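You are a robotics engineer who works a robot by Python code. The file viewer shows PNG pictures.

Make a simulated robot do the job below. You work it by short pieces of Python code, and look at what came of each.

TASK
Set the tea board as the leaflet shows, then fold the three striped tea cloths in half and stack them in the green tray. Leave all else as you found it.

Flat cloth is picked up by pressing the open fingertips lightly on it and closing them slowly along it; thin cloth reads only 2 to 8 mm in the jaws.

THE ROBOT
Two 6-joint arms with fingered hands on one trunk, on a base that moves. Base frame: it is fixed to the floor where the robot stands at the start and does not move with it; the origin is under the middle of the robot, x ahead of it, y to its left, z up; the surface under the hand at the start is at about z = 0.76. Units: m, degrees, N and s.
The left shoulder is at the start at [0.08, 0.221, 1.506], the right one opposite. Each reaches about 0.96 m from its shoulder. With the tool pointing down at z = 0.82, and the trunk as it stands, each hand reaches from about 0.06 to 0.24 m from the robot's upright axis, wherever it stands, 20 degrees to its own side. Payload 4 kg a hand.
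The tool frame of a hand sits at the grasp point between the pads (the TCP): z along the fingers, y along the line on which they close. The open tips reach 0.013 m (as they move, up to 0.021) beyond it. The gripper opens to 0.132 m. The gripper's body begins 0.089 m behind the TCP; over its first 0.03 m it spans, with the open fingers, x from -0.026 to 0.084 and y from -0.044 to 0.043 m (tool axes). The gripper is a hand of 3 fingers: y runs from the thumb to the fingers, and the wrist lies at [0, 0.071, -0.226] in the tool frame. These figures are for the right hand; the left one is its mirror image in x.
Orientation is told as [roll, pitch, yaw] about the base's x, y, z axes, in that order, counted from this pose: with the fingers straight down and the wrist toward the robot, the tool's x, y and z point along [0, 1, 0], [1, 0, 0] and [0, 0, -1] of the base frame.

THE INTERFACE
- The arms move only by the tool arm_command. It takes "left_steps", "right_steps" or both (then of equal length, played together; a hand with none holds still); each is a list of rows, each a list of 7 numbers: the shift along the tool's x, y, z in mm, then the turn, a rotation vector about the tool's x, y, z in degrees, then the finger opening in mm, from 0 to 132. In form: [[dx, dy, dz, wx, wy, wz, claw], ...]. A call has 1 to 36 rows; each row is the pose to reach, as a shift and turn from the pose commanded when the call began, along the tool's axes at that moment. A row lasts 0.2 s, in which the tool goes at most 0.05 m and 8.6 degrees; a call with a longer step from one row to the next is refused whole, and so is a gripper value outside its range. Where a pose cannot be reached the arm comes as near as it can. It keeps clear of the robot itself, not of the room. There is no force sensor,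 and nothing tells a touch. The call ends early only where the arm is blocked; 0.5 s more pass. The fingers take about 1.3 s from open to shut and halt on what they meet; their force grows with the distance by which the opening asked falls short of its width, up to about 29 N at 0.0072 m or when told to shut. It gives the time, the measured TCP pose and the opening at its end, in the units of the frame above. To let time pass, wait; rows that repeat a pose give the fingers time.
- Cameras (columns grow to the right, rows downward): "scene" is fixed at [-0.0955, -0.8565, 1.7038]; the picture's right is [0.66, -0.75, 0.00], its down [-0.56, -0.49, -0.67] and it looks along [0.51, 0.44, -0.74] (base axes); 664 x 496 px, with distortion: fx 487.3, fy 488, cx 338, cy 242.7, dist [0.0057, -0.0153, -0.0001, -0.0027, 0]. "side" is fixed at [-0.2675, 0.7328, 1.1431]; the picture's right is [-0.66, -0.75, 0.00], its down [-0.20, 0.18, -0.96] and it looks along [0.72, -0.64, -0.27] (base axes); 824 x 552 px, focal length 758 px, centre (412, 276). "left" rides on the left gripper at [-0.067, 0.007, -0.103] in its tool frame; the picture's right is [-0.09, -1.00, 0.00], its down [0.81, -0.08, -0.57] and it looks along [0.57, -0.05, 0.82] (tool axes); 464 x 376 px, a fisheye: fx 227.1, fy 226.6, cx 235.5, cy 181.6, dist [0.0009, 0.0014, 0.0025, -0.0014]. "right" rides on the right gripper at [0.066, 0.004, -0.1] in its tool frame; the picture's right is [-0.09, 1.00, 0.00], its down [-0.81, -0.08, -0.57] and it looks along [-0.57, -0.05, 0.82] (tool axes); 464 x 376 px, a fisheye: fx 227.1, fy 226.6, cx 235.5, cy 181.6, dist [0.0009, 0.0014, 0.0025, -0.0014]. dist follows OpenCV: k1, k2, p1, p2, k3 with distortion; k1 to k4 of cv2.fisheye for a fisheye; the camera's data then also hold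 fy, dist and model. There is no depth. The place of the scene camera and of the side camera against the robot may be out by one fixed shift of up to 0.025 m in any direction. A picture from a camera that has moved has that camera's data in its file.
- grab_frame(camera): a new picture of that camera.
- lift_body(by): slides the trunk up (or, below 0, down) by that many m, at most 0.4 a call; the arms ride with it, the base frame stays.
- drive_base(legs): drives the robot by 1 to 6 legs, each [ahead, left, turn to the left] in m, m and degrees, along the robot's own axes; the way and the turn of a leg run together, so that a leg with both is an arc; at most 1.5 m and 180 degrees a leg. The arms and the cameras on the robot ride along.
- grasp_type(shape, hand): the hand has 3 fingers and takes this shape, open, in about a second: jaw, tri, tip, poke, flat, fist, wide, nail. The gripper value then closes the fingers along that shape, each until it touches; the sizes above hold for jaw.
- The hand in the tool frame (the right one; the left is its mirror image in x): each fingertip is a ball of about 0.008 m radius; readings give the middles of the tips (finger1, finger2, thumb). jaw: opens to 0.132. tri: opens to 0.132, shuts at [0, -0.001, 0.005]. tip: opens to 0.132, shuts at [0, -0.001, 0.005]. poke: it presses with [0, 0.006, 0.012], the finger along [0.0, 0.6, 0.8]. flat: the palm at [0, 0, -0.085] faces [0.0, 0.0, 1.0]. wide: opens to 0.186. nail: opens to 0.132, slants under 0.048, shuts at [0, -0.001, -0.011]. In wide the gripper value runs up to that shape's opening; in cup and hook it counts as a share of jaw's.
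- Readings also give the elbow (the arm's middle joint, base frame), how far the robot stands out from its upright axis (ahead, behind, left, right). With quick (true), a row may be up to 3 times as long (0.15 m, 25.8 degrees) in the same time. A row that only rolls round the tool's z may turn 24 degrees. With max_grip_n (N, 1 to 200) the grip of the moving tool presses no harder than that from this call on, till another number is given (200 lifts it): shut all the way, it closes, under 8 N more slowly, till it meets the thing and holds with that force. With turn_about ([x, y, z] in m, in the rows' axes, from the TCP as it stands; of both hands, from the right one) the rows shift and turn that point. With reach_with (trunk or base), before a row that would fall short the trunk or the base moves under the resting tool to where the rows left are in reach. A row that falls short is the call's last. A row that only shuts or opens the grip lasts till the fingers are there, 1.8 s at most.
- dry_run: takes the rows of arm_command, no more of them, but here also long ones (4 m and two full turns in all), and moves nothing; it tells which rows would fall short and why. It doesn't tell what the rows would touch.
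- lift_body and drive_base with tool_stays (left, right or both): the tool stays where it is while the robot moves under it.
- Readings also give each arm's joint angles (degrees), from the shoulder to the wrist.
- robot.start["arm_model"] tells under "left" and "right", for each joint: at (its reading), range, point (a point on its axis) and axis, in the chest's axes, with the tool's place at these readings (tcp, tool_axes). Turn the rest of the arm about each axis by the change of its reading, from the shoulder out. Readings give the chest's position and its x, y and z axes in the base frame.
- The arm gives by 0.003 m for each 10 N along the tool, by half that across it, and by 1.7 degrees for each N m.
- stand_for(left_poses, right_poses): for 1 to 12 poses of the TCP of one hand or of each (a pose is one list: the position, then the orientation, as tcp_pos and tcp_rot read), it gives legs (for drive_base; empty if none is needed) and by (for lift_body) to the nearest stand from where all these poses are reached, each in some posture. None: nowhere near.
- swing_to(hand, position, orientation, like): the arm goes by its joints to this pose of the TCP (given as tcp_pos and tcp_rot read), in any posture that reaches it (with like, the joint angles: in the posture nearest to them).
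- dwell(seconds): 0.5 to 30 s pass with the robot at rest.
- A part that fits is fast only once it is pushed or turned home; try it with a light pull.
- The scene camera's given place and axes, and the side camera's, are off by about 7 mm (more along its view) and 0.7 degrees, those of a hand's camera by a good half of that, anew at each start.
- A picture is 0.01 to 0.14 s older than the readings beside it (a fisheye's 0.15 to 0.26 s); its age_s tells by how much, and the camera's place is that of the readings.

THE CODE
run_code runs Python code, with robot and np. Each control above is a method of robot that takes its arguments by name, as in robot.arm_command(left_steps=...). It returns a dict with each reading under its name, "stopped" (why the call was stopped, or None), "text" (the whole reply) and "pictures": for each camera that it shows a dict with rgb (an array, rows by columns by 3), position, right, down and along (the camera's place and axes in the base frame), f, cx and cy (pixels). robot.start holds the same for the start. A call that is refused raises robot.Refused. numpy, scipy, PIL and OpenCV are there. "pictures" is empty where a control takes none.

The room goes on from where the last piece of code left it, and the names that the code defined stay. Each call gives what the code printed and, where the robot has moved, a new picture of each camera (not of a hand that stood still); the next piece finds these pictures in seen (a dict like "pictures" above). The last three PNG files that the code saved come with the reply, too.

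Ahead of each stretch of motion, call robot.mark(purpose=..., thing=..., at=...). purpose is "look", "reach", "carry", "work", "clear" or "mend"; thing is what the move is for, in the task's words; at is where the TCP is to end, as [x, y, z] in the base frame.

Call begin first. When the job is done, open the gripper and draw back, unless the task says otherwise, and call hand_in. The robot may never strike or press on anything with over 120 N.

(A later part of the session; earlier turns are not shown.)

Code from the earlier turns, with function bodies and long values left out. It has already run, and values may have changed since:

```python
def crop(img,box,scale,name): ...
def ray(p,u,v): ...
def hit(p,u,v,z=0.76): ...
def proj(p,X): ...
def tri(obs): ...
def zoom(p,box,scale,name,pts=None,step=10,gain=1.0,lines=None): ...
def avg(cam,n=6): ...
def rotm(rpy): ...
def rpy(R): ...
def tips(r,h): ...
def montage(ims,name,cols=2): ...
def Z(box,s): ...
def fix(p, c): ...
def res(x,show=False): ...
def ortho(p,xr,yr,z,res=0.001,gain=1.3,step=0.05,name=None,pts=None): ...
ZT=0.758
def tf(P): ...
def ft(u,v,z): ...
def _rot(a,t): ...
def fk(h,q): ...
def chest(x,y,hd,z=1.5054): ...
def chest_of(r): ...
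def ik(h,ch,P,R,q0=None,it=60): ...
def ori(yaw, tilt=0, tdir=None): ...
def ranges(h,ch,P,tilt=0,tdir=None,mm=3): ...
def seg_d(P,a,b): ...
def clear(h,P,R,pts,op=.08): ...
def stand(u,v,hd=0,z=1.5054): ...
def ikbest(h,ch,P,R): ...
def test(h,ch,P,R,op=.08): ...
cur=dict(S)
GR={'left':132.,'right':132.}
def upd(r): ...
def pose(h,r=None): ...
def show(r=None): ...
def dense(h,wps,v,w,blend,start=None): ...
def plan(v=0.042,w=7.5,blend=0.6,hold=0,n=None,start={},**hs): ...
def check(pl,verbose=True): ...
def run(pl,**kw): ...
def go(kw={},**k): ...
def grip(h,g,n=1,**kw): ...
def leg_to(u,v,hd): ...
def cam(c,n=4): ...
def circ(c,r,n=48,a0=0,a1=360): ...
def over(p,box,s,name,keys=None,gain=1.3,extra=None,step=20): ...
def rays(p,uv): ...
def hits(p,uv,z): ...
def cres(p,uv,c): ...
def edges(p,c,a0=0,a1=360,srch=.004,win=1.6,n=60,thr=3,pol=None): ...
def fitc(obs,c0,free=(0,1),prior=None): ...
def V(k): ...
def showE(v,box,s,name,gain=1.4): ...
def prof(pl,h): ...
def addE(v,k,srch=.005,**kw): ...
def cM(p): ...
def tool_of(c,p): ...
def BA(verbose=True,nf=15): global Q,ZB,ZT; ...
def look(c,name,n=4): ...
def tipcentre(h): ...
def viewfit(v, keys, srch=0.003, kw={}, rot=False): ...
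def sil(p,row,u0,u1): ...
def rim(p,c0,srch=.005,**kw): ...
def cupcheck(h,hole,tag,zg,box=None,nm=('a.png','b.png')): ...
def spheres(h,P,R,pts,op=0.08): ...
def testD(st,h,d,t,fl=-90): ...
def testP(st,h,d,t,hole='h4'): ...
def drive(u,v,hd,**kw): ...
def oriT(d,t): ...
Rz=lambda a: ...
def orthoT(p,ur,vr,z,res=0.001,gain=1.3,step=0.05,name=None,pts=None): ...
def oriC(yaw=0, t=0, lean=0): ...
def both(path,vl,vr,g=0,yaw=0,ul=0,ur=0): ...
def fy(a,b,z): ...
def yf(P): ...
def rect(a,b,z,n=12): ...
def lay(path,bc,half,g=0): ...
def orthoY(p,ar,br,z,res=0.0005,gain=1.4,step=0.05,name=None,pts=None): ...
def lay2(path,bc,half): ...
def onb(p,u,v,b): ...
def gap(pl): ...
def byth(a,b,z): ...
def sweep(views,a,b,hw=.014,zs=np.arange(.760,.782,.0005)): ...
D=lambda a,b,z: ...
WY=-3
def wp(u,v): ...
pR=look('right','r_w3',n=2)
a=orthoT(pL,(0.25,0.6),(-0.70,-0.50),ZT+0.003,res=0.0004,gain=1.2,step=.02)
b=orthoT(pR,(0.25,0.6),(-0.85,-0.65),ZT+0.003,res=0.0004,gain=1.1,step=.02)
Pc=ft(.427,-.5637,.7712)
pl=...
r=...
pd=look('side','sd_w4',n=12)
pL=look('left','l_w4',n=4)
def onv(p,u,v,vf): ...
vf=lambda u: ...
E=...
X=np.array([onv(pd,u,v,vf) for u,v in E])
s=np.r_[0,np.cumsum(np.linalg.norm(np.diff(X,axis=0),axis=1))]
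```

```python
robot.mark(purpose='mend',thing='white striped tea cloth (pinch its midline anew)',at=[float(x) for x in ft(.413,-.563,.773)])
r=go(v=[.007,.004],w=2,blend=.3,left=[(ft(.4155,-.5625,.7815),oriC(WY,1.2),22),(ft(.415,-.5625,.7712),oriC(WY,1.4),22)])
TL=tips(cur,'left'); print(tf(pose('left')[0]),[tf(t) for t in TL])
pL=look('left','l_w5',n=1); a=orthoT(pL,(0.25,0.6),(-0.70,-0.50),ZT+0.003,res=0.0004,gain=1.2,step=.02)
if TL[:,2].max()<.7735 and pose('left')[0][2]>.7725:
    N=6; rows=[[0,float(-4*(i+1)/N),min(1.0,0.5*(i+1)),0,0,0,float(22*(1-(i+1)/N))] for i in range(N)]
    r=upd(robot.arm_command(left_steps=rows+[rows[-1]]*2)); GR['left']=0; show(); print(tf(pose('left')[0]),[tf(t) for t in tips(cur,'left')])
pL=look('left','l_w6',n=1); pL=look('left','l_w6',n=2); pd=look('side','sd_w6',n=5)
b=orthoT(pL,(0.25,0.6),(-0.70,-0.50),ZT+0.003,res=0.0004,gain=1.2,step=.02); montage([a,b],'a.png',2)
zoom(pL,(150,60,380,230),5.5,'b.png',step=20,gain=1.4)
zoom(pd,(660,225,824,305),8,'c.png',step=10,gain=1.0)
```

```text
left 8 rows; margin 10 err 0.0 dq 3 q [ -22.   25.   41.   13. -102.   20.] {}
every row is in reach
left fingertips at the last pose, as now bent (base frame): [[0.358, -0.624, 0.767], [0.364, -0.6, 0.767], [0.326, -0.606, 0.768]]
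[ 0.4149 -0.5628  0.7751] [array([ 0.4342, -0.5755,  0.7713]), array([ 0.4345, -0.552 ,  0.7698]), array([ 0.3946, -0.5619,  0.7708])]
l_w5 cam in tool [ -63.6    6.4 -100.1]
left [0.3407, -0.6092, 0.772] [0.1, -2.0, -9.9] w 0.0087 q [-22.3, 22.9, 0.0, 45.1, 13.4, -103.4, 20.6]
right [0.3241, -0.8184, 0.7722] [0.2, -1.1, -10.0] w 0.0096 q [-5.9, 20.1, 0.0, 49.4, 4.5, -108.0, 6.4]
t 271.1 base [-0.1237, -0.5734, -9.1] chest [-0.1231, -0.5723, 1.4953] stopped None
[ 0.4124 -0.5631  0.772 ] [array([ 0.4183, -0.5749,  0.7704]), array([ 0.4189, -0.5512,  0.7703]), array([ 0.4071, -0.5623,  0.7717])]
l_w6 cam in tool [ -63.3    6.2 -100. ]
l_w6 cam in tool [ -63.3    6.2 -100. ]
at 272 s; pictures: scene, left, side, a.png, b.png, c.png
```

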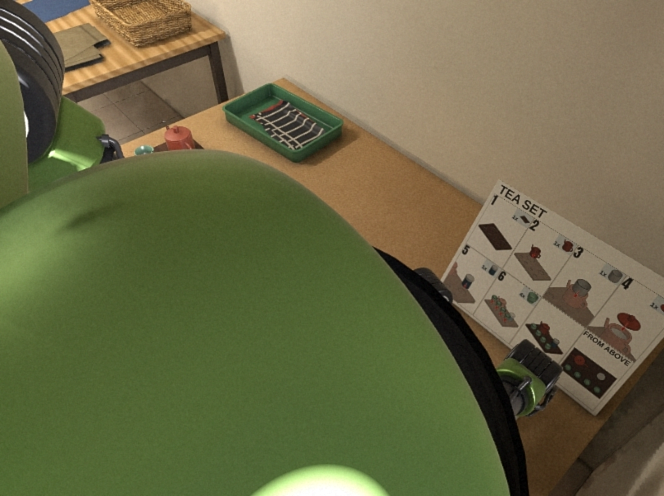

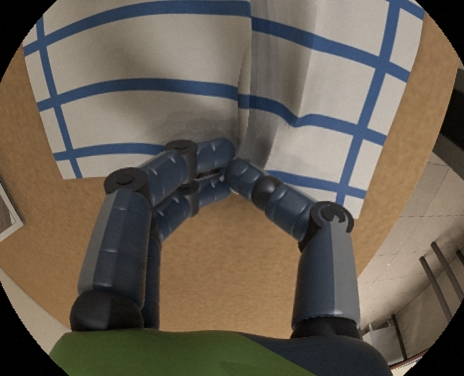

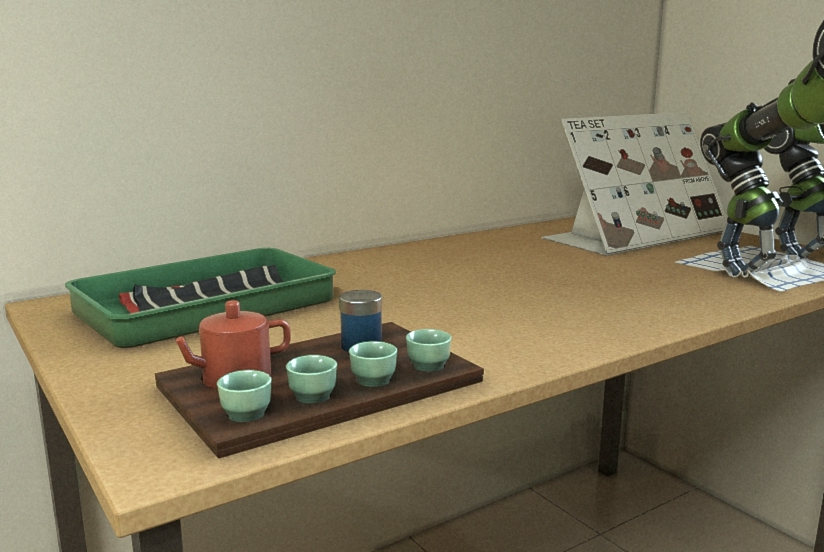

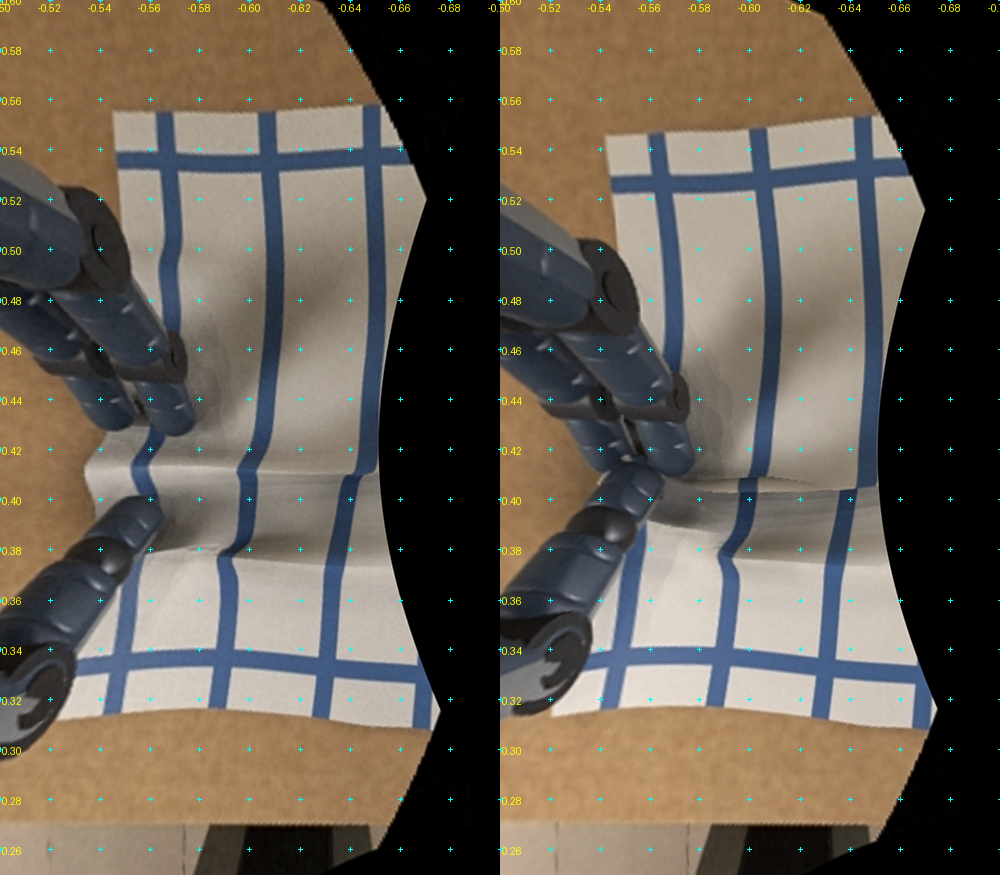

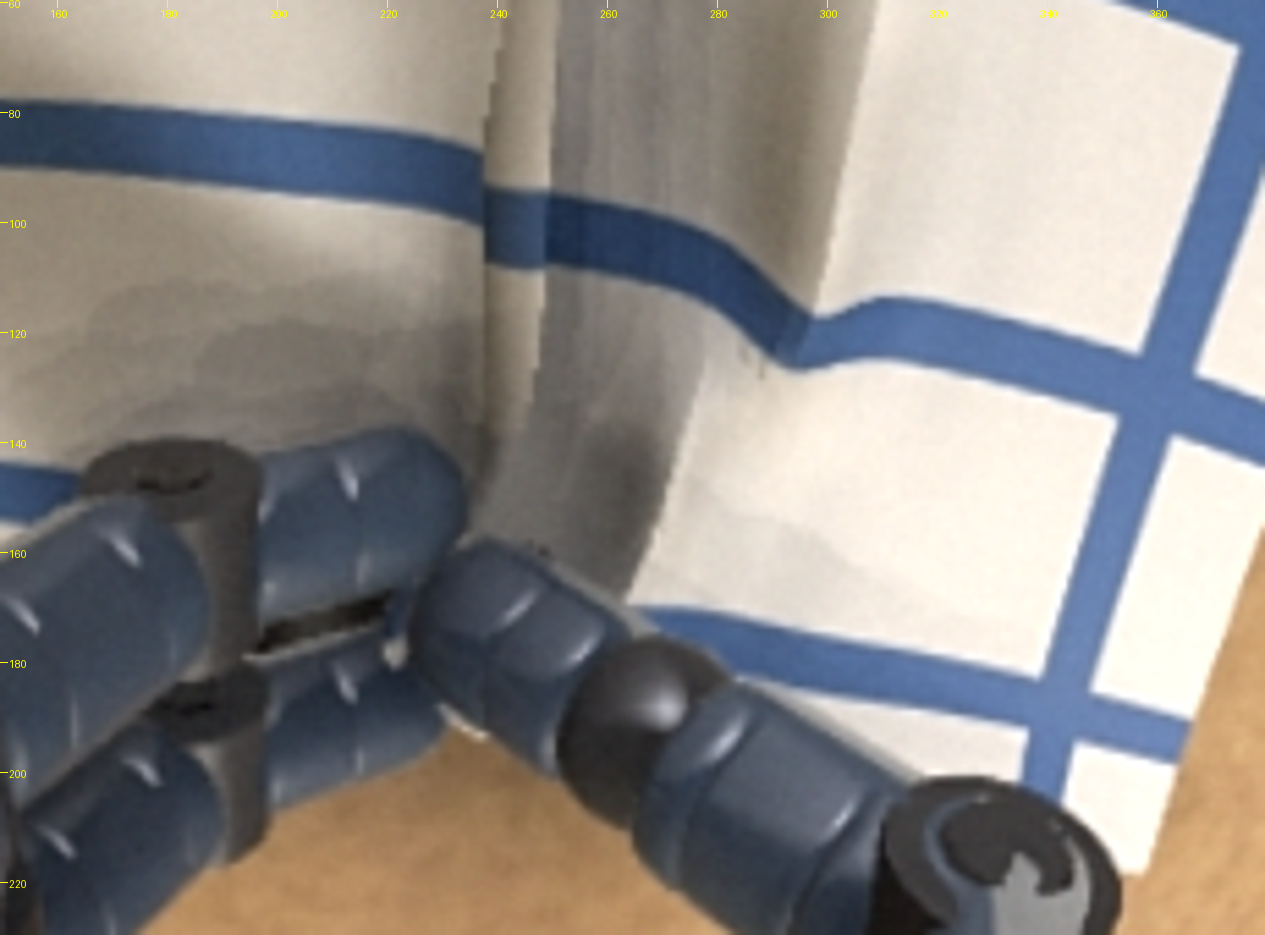

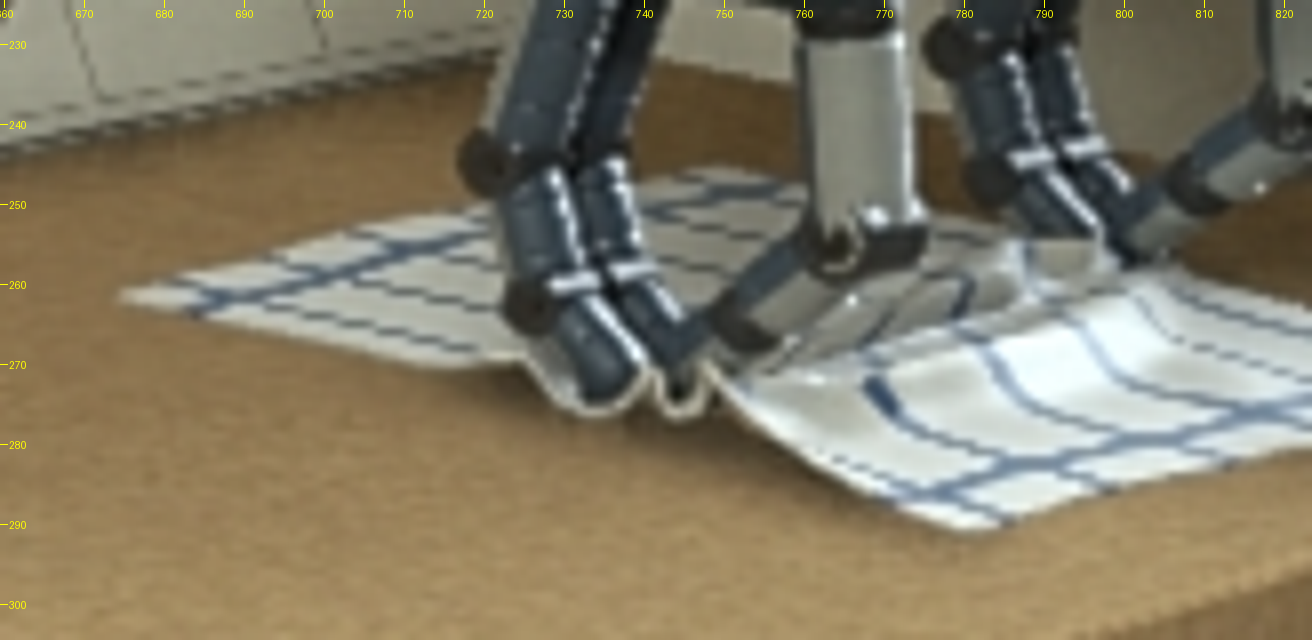

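```python
pd=look('side','sd_w6',n=12)
vf=lambda u: np.interp(u,[.3135,.38,.40,.42,.45,.5,.546],[-.5205,-.533,-.540,-.542,-.5445,-.547,-.543])
E=[(674.5,261.3),(693,266),(712,270),(725,269.5),(730,274.5),(734,276),(738.5,274),(740.5,270.5),(742.5,275),(744.5,276.5),(747,274.5),(748,270),(752,274),(760,281),(770,287.5),(779,290.5)]
X=np.array([onv(pd,u,v,vf) for u,v in E]); s=np.r_[0,np.cumsum(np.linalg.norm(np.diff(X,axis=0),axis=1))]
for x,ss in zip(X,s): print(x.round(4),round(ss,4))
zoom(pd,(700,252,790,297),15,'c.png',step=5,gain=1.05,pts=E)
pR=look('right','r_w6',n=3); zoom(pR,(20,0,440,220),3.2,'b.png',step=20,gain=1.3)
```

```text
[ 0.5449 -0.5431  0.7618] 0.0
[ 0.5049 -0.5466  0.7606] 0.0402
[ 0.4624 -0.5451  0.7625] 0.0828
[ 0.4346 -0.5432  0.7701] 0.1117
[ 0.4227 -0.5422  0.7633] 0.1253
[ 0.414  -0.5414  0.7626] 0.1342
[ 0.4049 -0.5405  0.7687] 0.1451
[ 0.4017 -0.5402  0.7761] 0.1531
[ 0.3959 -0.5386  0.7692] 0.1622
[ 0.3905 -0.5367  0.7679] 0.1681
[ 0.385  -0.5347  0.7734] 0.1761
[ 0.384  -0.5344  0.782 ] 0.1848
[ 0.3739 -0.5319  0.7772] 0.1962
[ 0.3555 -0.5284  0.7694] 0.2165
[ 0.3334 -0.5242  0.7635] 0.2398
[ 0.3149 -0.5208  0.7633] 0.2585
r_w6 cam in tool [ 64.9   3.1 -99.4]
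at 272 s; pictures: c.png, b.png
```

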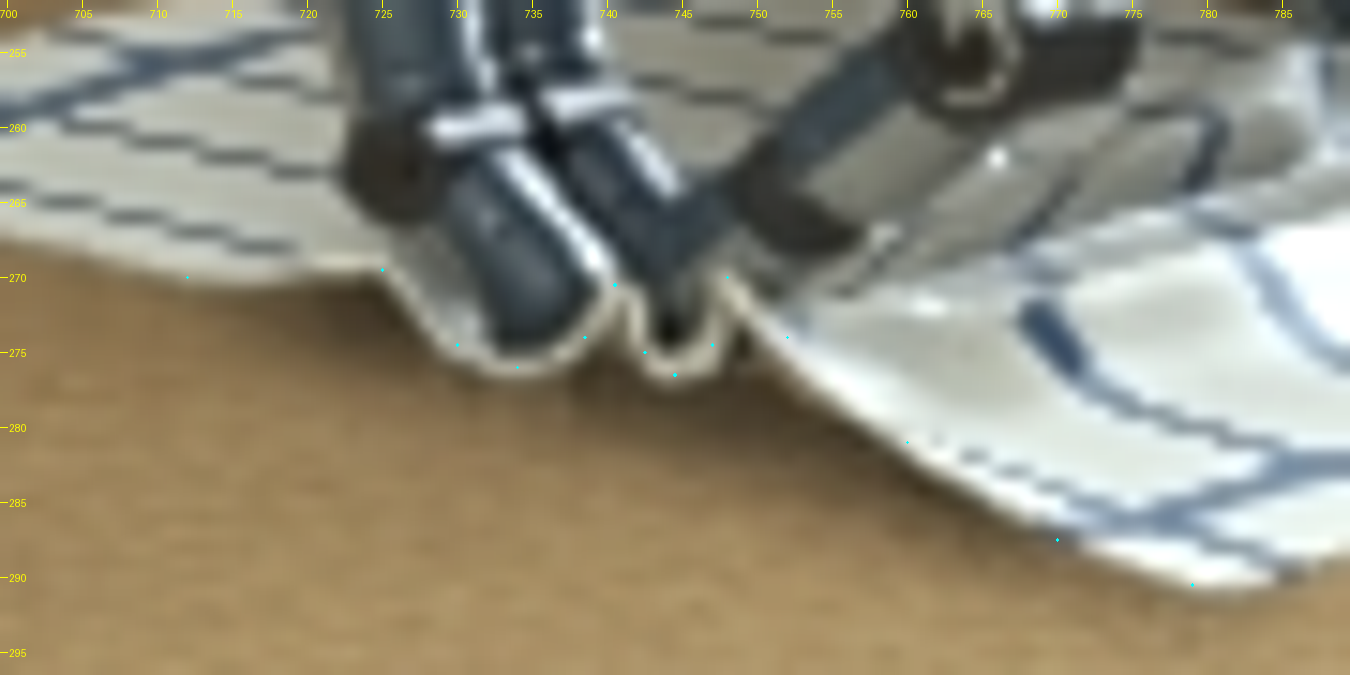

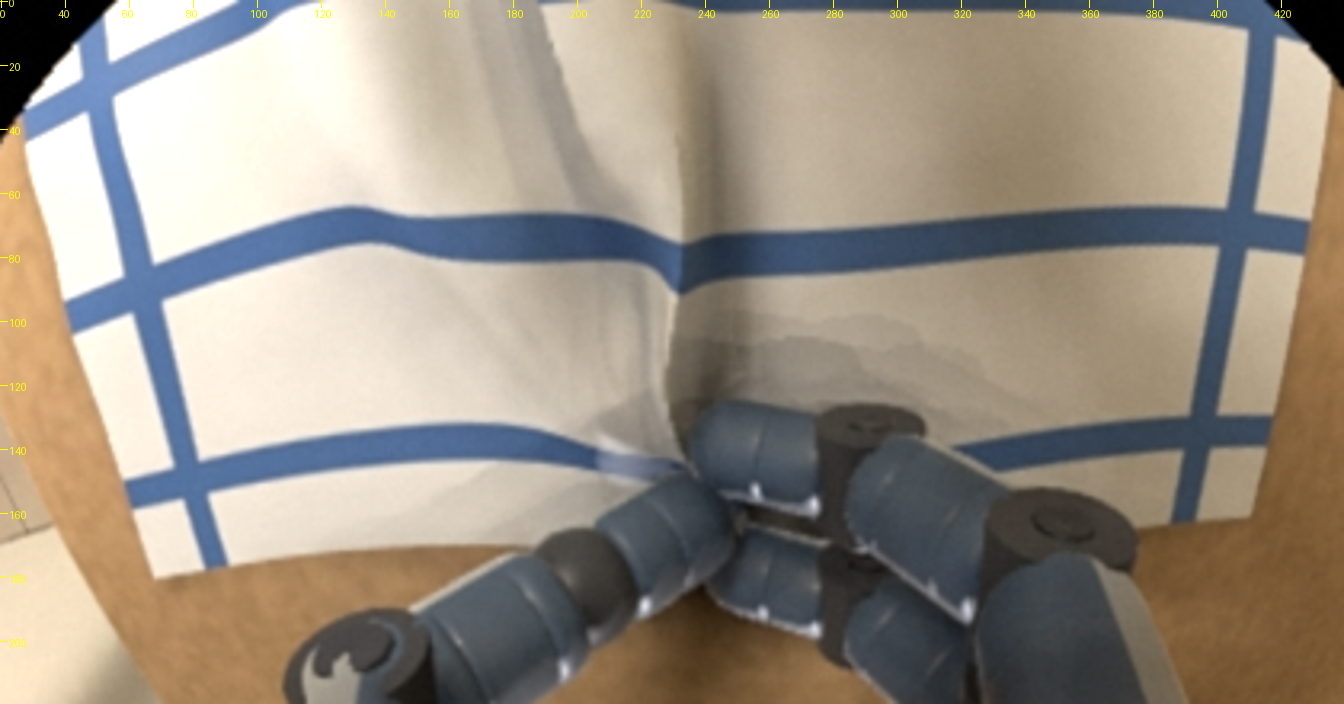

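```python
N=4; rows=[[0,float(7*(i+1)/N),-1.0*(i+1)/N,0,0,0,float(9+(22-9)*(i+1)/N)] for i in range(N)]
rows+=[rows[-1]]*3
rows+=[[0,7.5,-6,0,0,0,22],[0,10,-12,0,0,0,22],[0,17,-14,0,0,0,22],[0,22,-14,0,0,0,22]]
robot.mark(purpose='mend',thing='white striped tea cloth (pinch its midline anew)',at=[float(x) for x in ft(.434,-.564,.784)])
r=upd(robot.arm_command(left_steps=rows)); GR['left']=22; show(); print(tf(pose('left')[0]),[tf(t) for t in tips(cur,'left')])
pL=look('left','l_w7',n=1); pL=look('left','l_w7',n=2); pd=look('side','sd_w7',n=8)
orthoT(pL,(0.25,0.6),(-0.70,-0.50),ZT+0.003,res=0.0004,gain=1.2,step=.02,name='a.png')
zoom(pL,(120,40,380,230),5,'b.png',step=20,gain=1.4)
zoom(pd,(665,252,790,297),11,'c.png',step=5,gain=1.05)
```

```text
left [0.3603, -0.6117, 0.7849] [0.1, -1.8, -9.9] w 0.0213 q [-21.4, 26.0, 0.0, 42.4, 12.9, -104.4, 19.9]
right [0.3241, -0.8184, 0.7722] [0.2, -1.1, -10.0] w 0.0096 q [-5.9, 20.0, 0.0, 49.5, 4.5, -108.0, 6.4]
t 274.8 base [-0.1237, -0.5734, -9.1] chest [-0.1229, -0.5723, 1.4952] stopped None
[ 0.4322 -0.5632  0.7849] [array([ 0.4507, -0.5765,  0.7807]), array([ 0.4526, -0.5513,  0.7813]), array([ 0.4127, -0.5621,  0.7807])]
l_w7 cam in tool [-63.4   6.4 -99.9]
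l_w7 cam in tool [-63.4   6.4 -99.9]
at 275 s; pictures: scene, left, side, a.png, b.png, c.png
```

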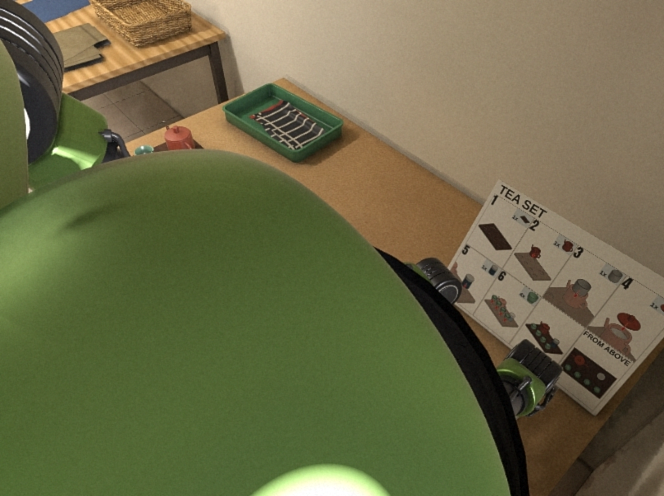

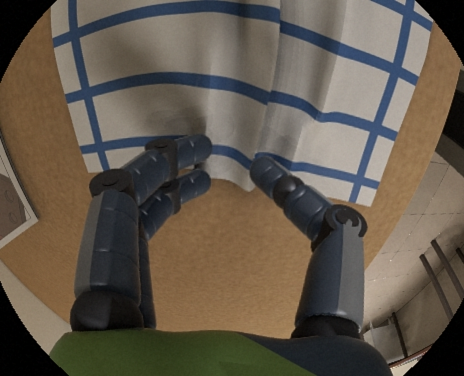

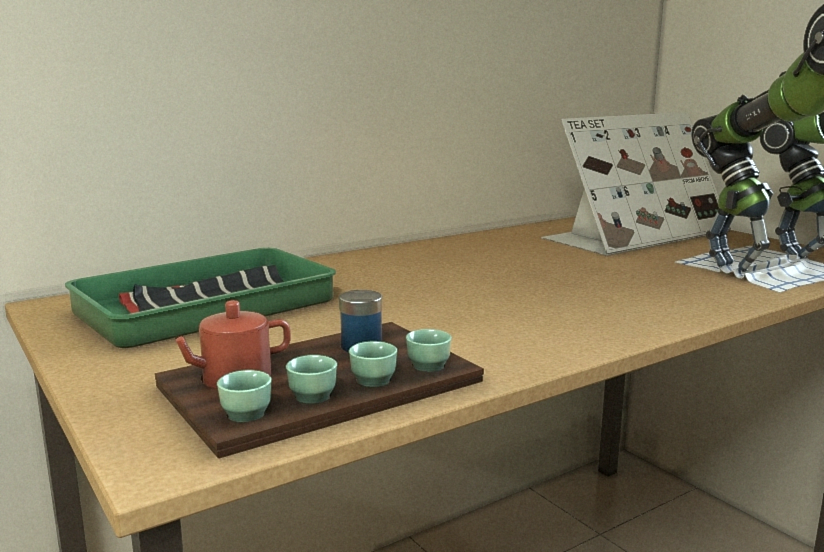

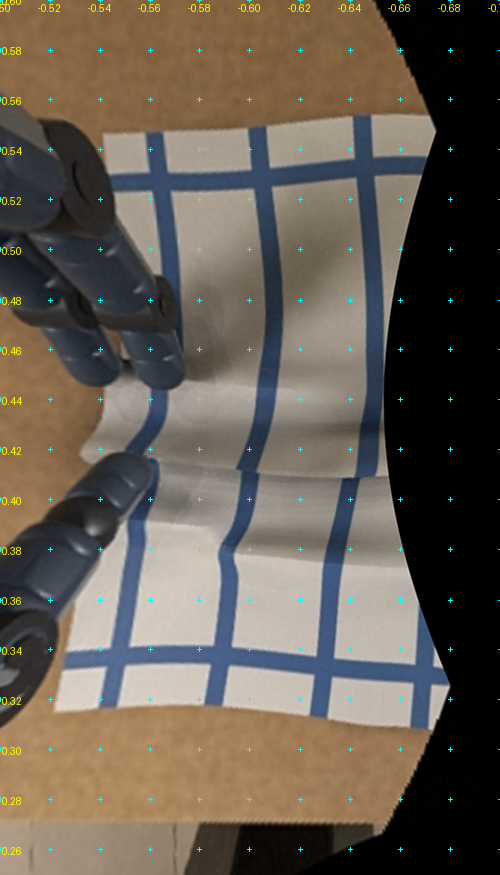

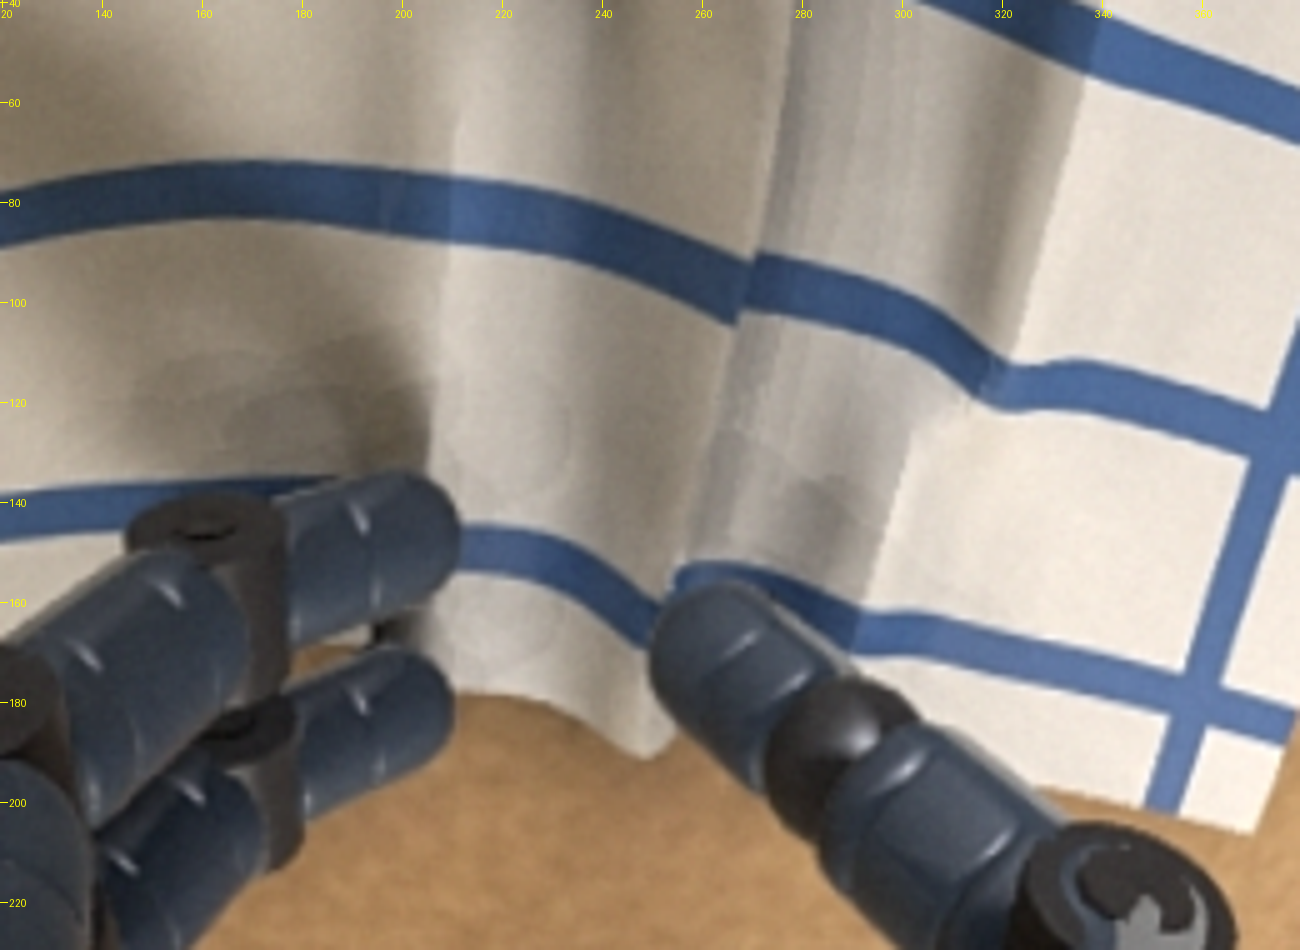

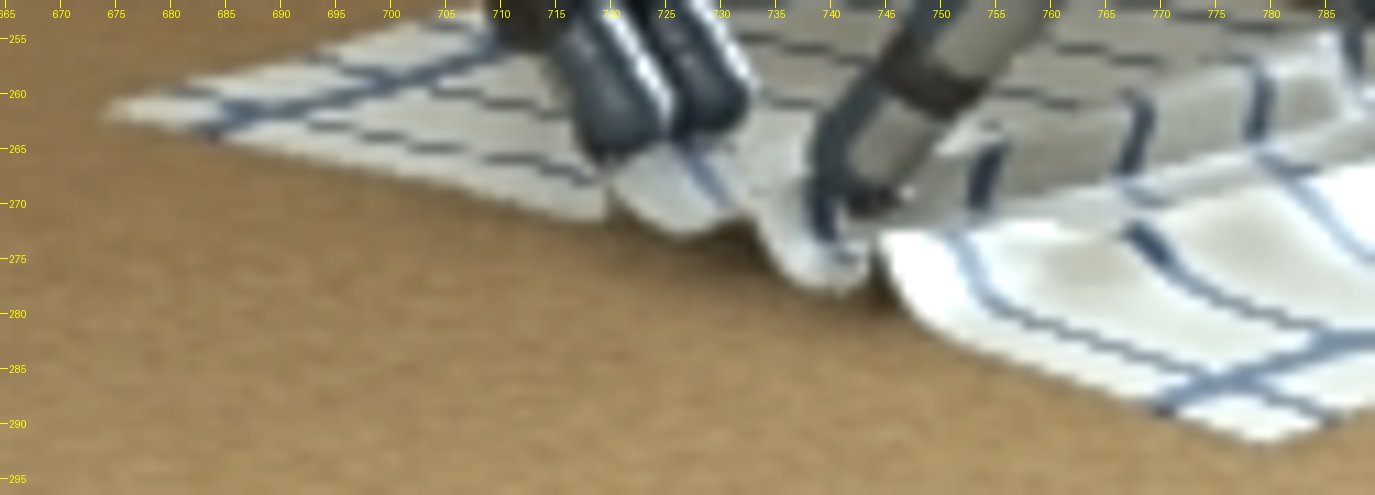

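```python
Rk=oriC(WY,24); thv=np.array([0,-.0195,.004]); bt=lambda u,v,z: ft(u,v,z)-Rk@thv
P,R=pose('left')
pl=plan(v=[.012,.028,.008,.01,.01],w=6,blend=.25,left=[(ft(.428,-.56,.805),oriC(WY,9),22),(bt(.340,-.548,.787),Rk,22),(bt(.338,-.548,.7675),Rk,22),(bt(.314,-.558,.7675),Rk,22),(bt(.290,-.571,.7675),Rk,22)])
ok=check(pl); print(gap(pl))
for P_,R_,g in pl[1]['left']: print(tf(P_),tf(P_+R_@thv))
```

```text
left 15 rows; margin 9 err 0.0 dq 11 q [-37.  -7.  86.  10. -92.  36.] {}
every row is in reach
left fingertips at the last pose, as now bent (base frame): [[0.251, -0.62, 0.782], [0.256, -0.597, 0.782], [0.218, -0.602, 0.767]]
(0.022, 0, 'cam', 'cam')
[ 0.4316 -0.5628  0.7875] [ 0.4124 -0.5618  0.7825]
[ 0.43   -0.5616  0.7952] [ 0.411  -0.5606  0.7893]
[ 0.4239 -0.5595  0.8039] [ 0.4054 -0.5585  0.7967]
[ 0.3995 -0.5556  0.8025] [ 0.3817 -0.5546  0.7936]
[ 0.3736 -0.5516  0.8001] [ 0.3567 -0.5507  0.7896]
[ 0.3563 -0.5489  0.7961] [ 0.3401 -0.5481  0.7845]
[ 0.3551 -0.5488  0.7886] [ 0.339 -0.548  0.777]
[ 0.3542 -0.5489  0.7813] [ 0.338  -0.5481  0.7697]
[ 0.3479 -0.5515  0.7791] [ 0.3317 -0.5506  0.7675]
[ 0.3392 -0.5551  0.7791] [ 0.323  -0.5542  0.7675]
[ 0.3305 -0.5588  0.7791] [ 0.3144 -0.5579  0.7675]
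[ 0.3222 -0.5632  0.7791] [ 0.306  -0.5623  0.7675]
[ 0.314  -0.5676  0.7791] [ 0.2978 -0.5668  0.7675]
[ 0.3081 -0.5708  0.7791] [ 0.2919 -0.5699  0.7675]
[ 0.3062 -0.5718  0.7791] [ 0.29   -0.571   0.7675]
at 275 s; pictures: scene, side
```

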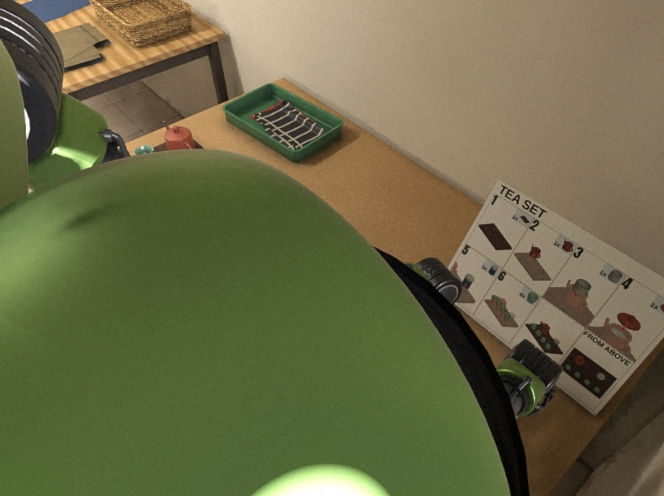

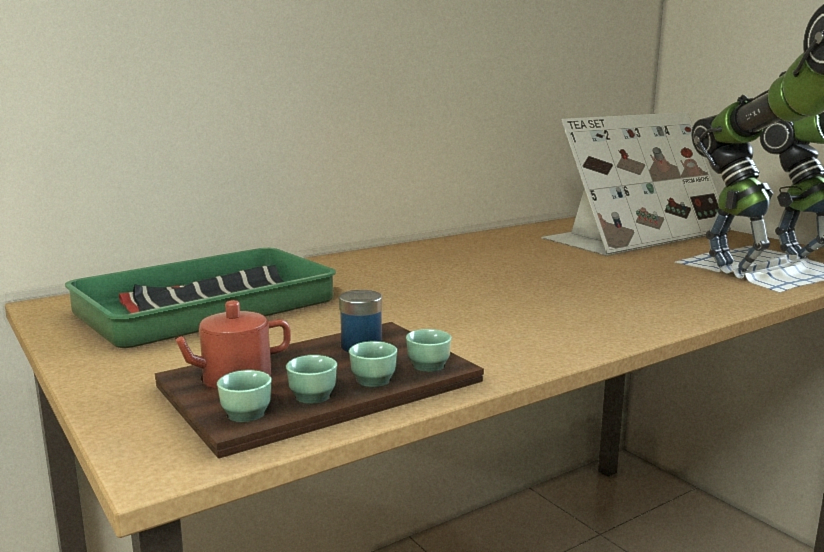

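```python
pl=plan(v=[.012,.028,.006,.009,.009],w=6,blend=.2,left=[(ft(.428,-.56,.805),oriC(WY,9),22),(bt(.343,-.548,.787),Rk,22),(bt(.342,-.548,.767),Rk,22),(bt(.317,-.558,.767),Rk,22),(bt(.292,-.571,.767),Rk,22)])
if check(pl):
    robot.mark(purpose='mend',thing='white striped tea cloth (smooth it flat)',at=[float(x) for x in bt(.292,-.571,.77)])
    r=run(pl); show(); print([tf(t) for t in tips(cur,'left')])
    pL=look('left','l_w8',n=1); pL=look('left','l_w8',n=2); pd=look('side','sd_w8',n=6); pR=look('right','r_w8',n=2)
    a=orthoT(pL,(0.24,0.6),(-0.70,-0.50),ZT+0.003,res=0.0004,gain=1.2,step=.02); b=orthoT(pR,(0.24,0.6),(-0.85,-0.65),ZT+0.003,res=0.0004,gain=1.1,step=.02); montage([a,b],'a.png',2)
    zoom(pd,(660,225,824,310),8,'c.png',step=10,gain=1.0)
```

```text
left 16 rows; margin 9 err 0.0 dq 11 q [-37.  -7.  85.   9. -91.  35.] {}
every row is in reach
left fingertips at the last pose, as now bent (base frame): [[0.254, -0.621, 0.782], [0.258, -0.597, 0.782], [0.22, -0.602, 0.767]]
left [0.2388, -0.6057, 0.7813] [-0.1, -24.1, -9.8] w 0.0207 q [-37.2, -6.7, 0.0, 85.9, 9.5, -91.9, 35.9]
right [0.3239, -0.8183, 0.7722] [0.2, -1.0, -10.0] w 0.0096 q [-5.8, 20.2, 0.0, 49.1, 4.5, -107.9, 6.4]
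t 278.7 base [-0.1237, -0.5734, -9.1] chest [-0.1238, -0.5716, 1.4953] stopped None
[array([ 0.3295, -0.5853,  0.7847]), array([ 0.3311, -0.5602,  0.7855]), array([ 0.2954, -0.5718,  0.7695])]
l_w8 cam in tool [-61.8   7.1 -98.7]
l_w8 cam in tool [-61.8   7.1 -98.7]
r_w8 cam in tool [ 65.1   3.  -99.4]
at 279 s; pictures: scene, left, side, a.png, c.png
```

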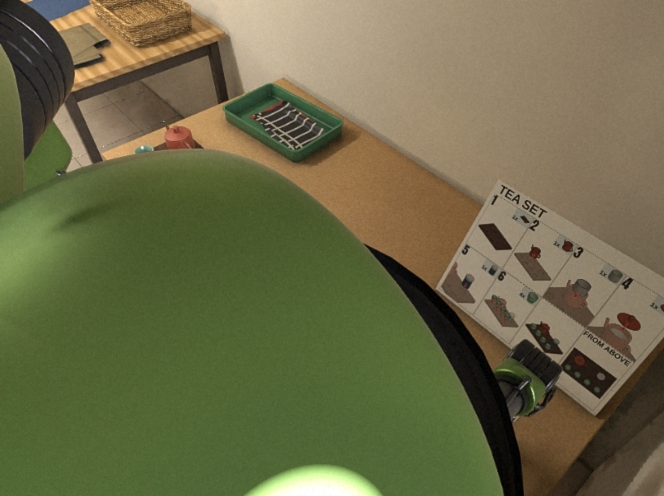

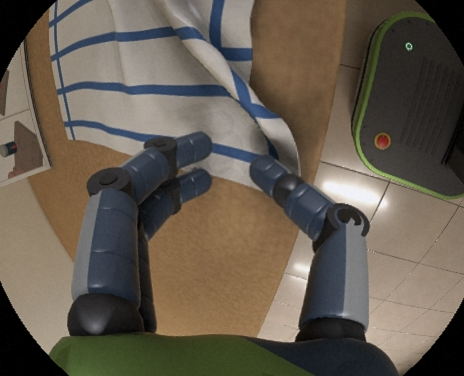

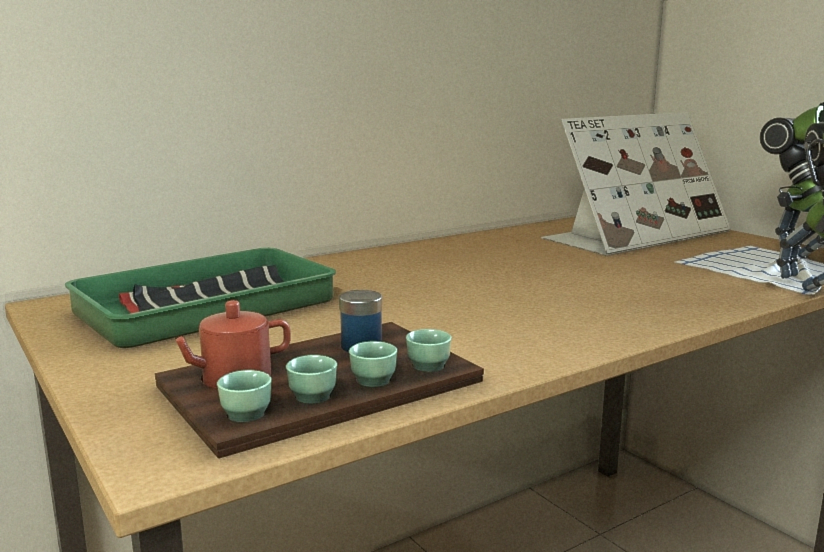

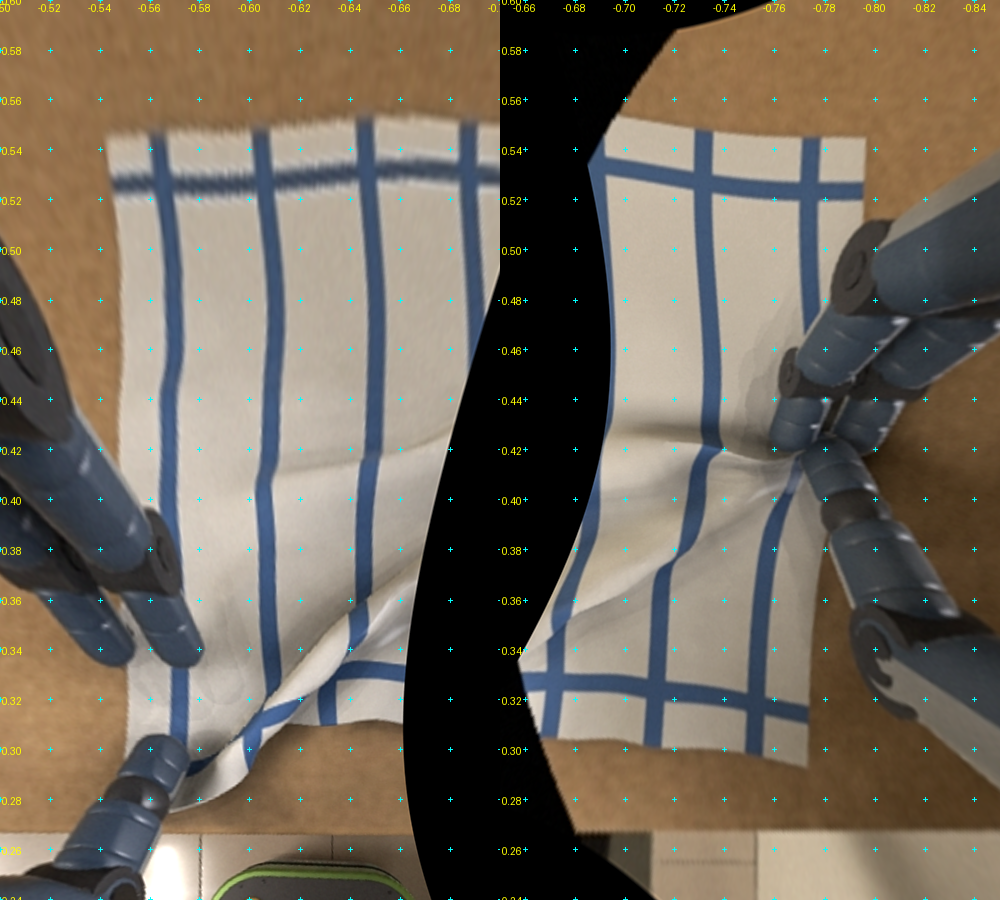

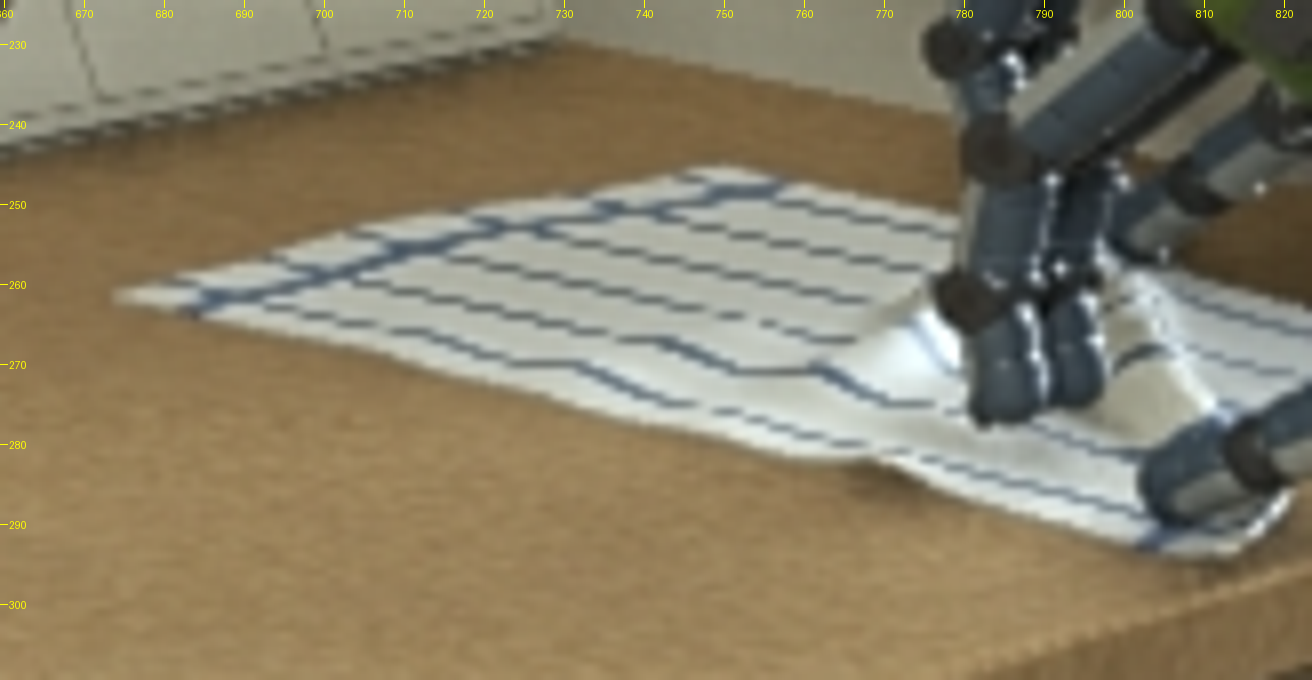

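```python
P,R=pose('left')
pl=plan(v=[.01,.03,.014],w=6,blend=.3,left=[(P+ft(.003,0,.018),R,22),(ft(.39,-.564,.80),oriC(-1,8),22),(ft(.4065,-.564,.787),oriC(0,1.2),22)])
ok=check(pl); g=gap(pl); print(g)
if ok and g[0]>.012:
    robot.mark(purpose='reach',thing='white striped tea cloth',at=[float(x) for x in ft(.4065,-.564,.773)])
    r=run(pl); show(); print(tf(pose('left')[0]),[tf(t) for t in tips(cur,'left')])
    pL=look('left','l_w9',n=1); pL=look('left','l_w9',n=2); pd=look('side','sd_w9',n=6)
    orthoT(pL,(0.24,0.6),(-0.70,-0.50),ZT+0.003,res=0.0004,gain=1.2,step=.02,name='a.png')
    zoom(pL,(20,0,440,230),3.2,'b.png',step=20,gain=1.4)
    zoom(pd,(660,225,824,310),8,'c.png',step=10,gain=1.0)
```

```text
left 9 rows; margin 7 err 0.0 dq 9 q [ -22.   21.   50.   16. -107.   24.] {}
every row is in reach
left fingertips at the last pose, as now bent (base frame): [[0.35, -0.623, 0.779], [0.353, -0.6, 0.779], [0.314, -0.607, 0.78]]
(0.024, 8, 'cam', 'cam')
left [0.3318, -0.6092, 0.7842] [0.0, -0.9, -7.1] w 0.0216 q [-22.3, 20.5, 0.0, 50.9, 15.8, -107.1, 24.2]
right [0.3239, -0.8184, 0.7722] [0.2, -1.1, -10.0] w 0.0096 q [-5.9, 20.0, 0.0, 49.4, 4.5, -108.0, 6.4]
t 281.1 base [-0.1237, -0.5734, -9.1] chest [-0.1232, -0.5721, 1.4952] stopped None
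[ 0.4036 -0.5642  0.7842] [array([ 0.4226, -0.5766,  0.7797]), array([ 0.4234, -0.5514,  0.7803]), array([ 0.3837, -0.5646,  0.7795])]
l_w9 cam in tool [ -63.5    6.6 -100. ]
l_w9 cam in tool [ -63.5    6.6 -100. ]
at 281 s; pictures: scene, left, side, a.png, b.png, c.png
```

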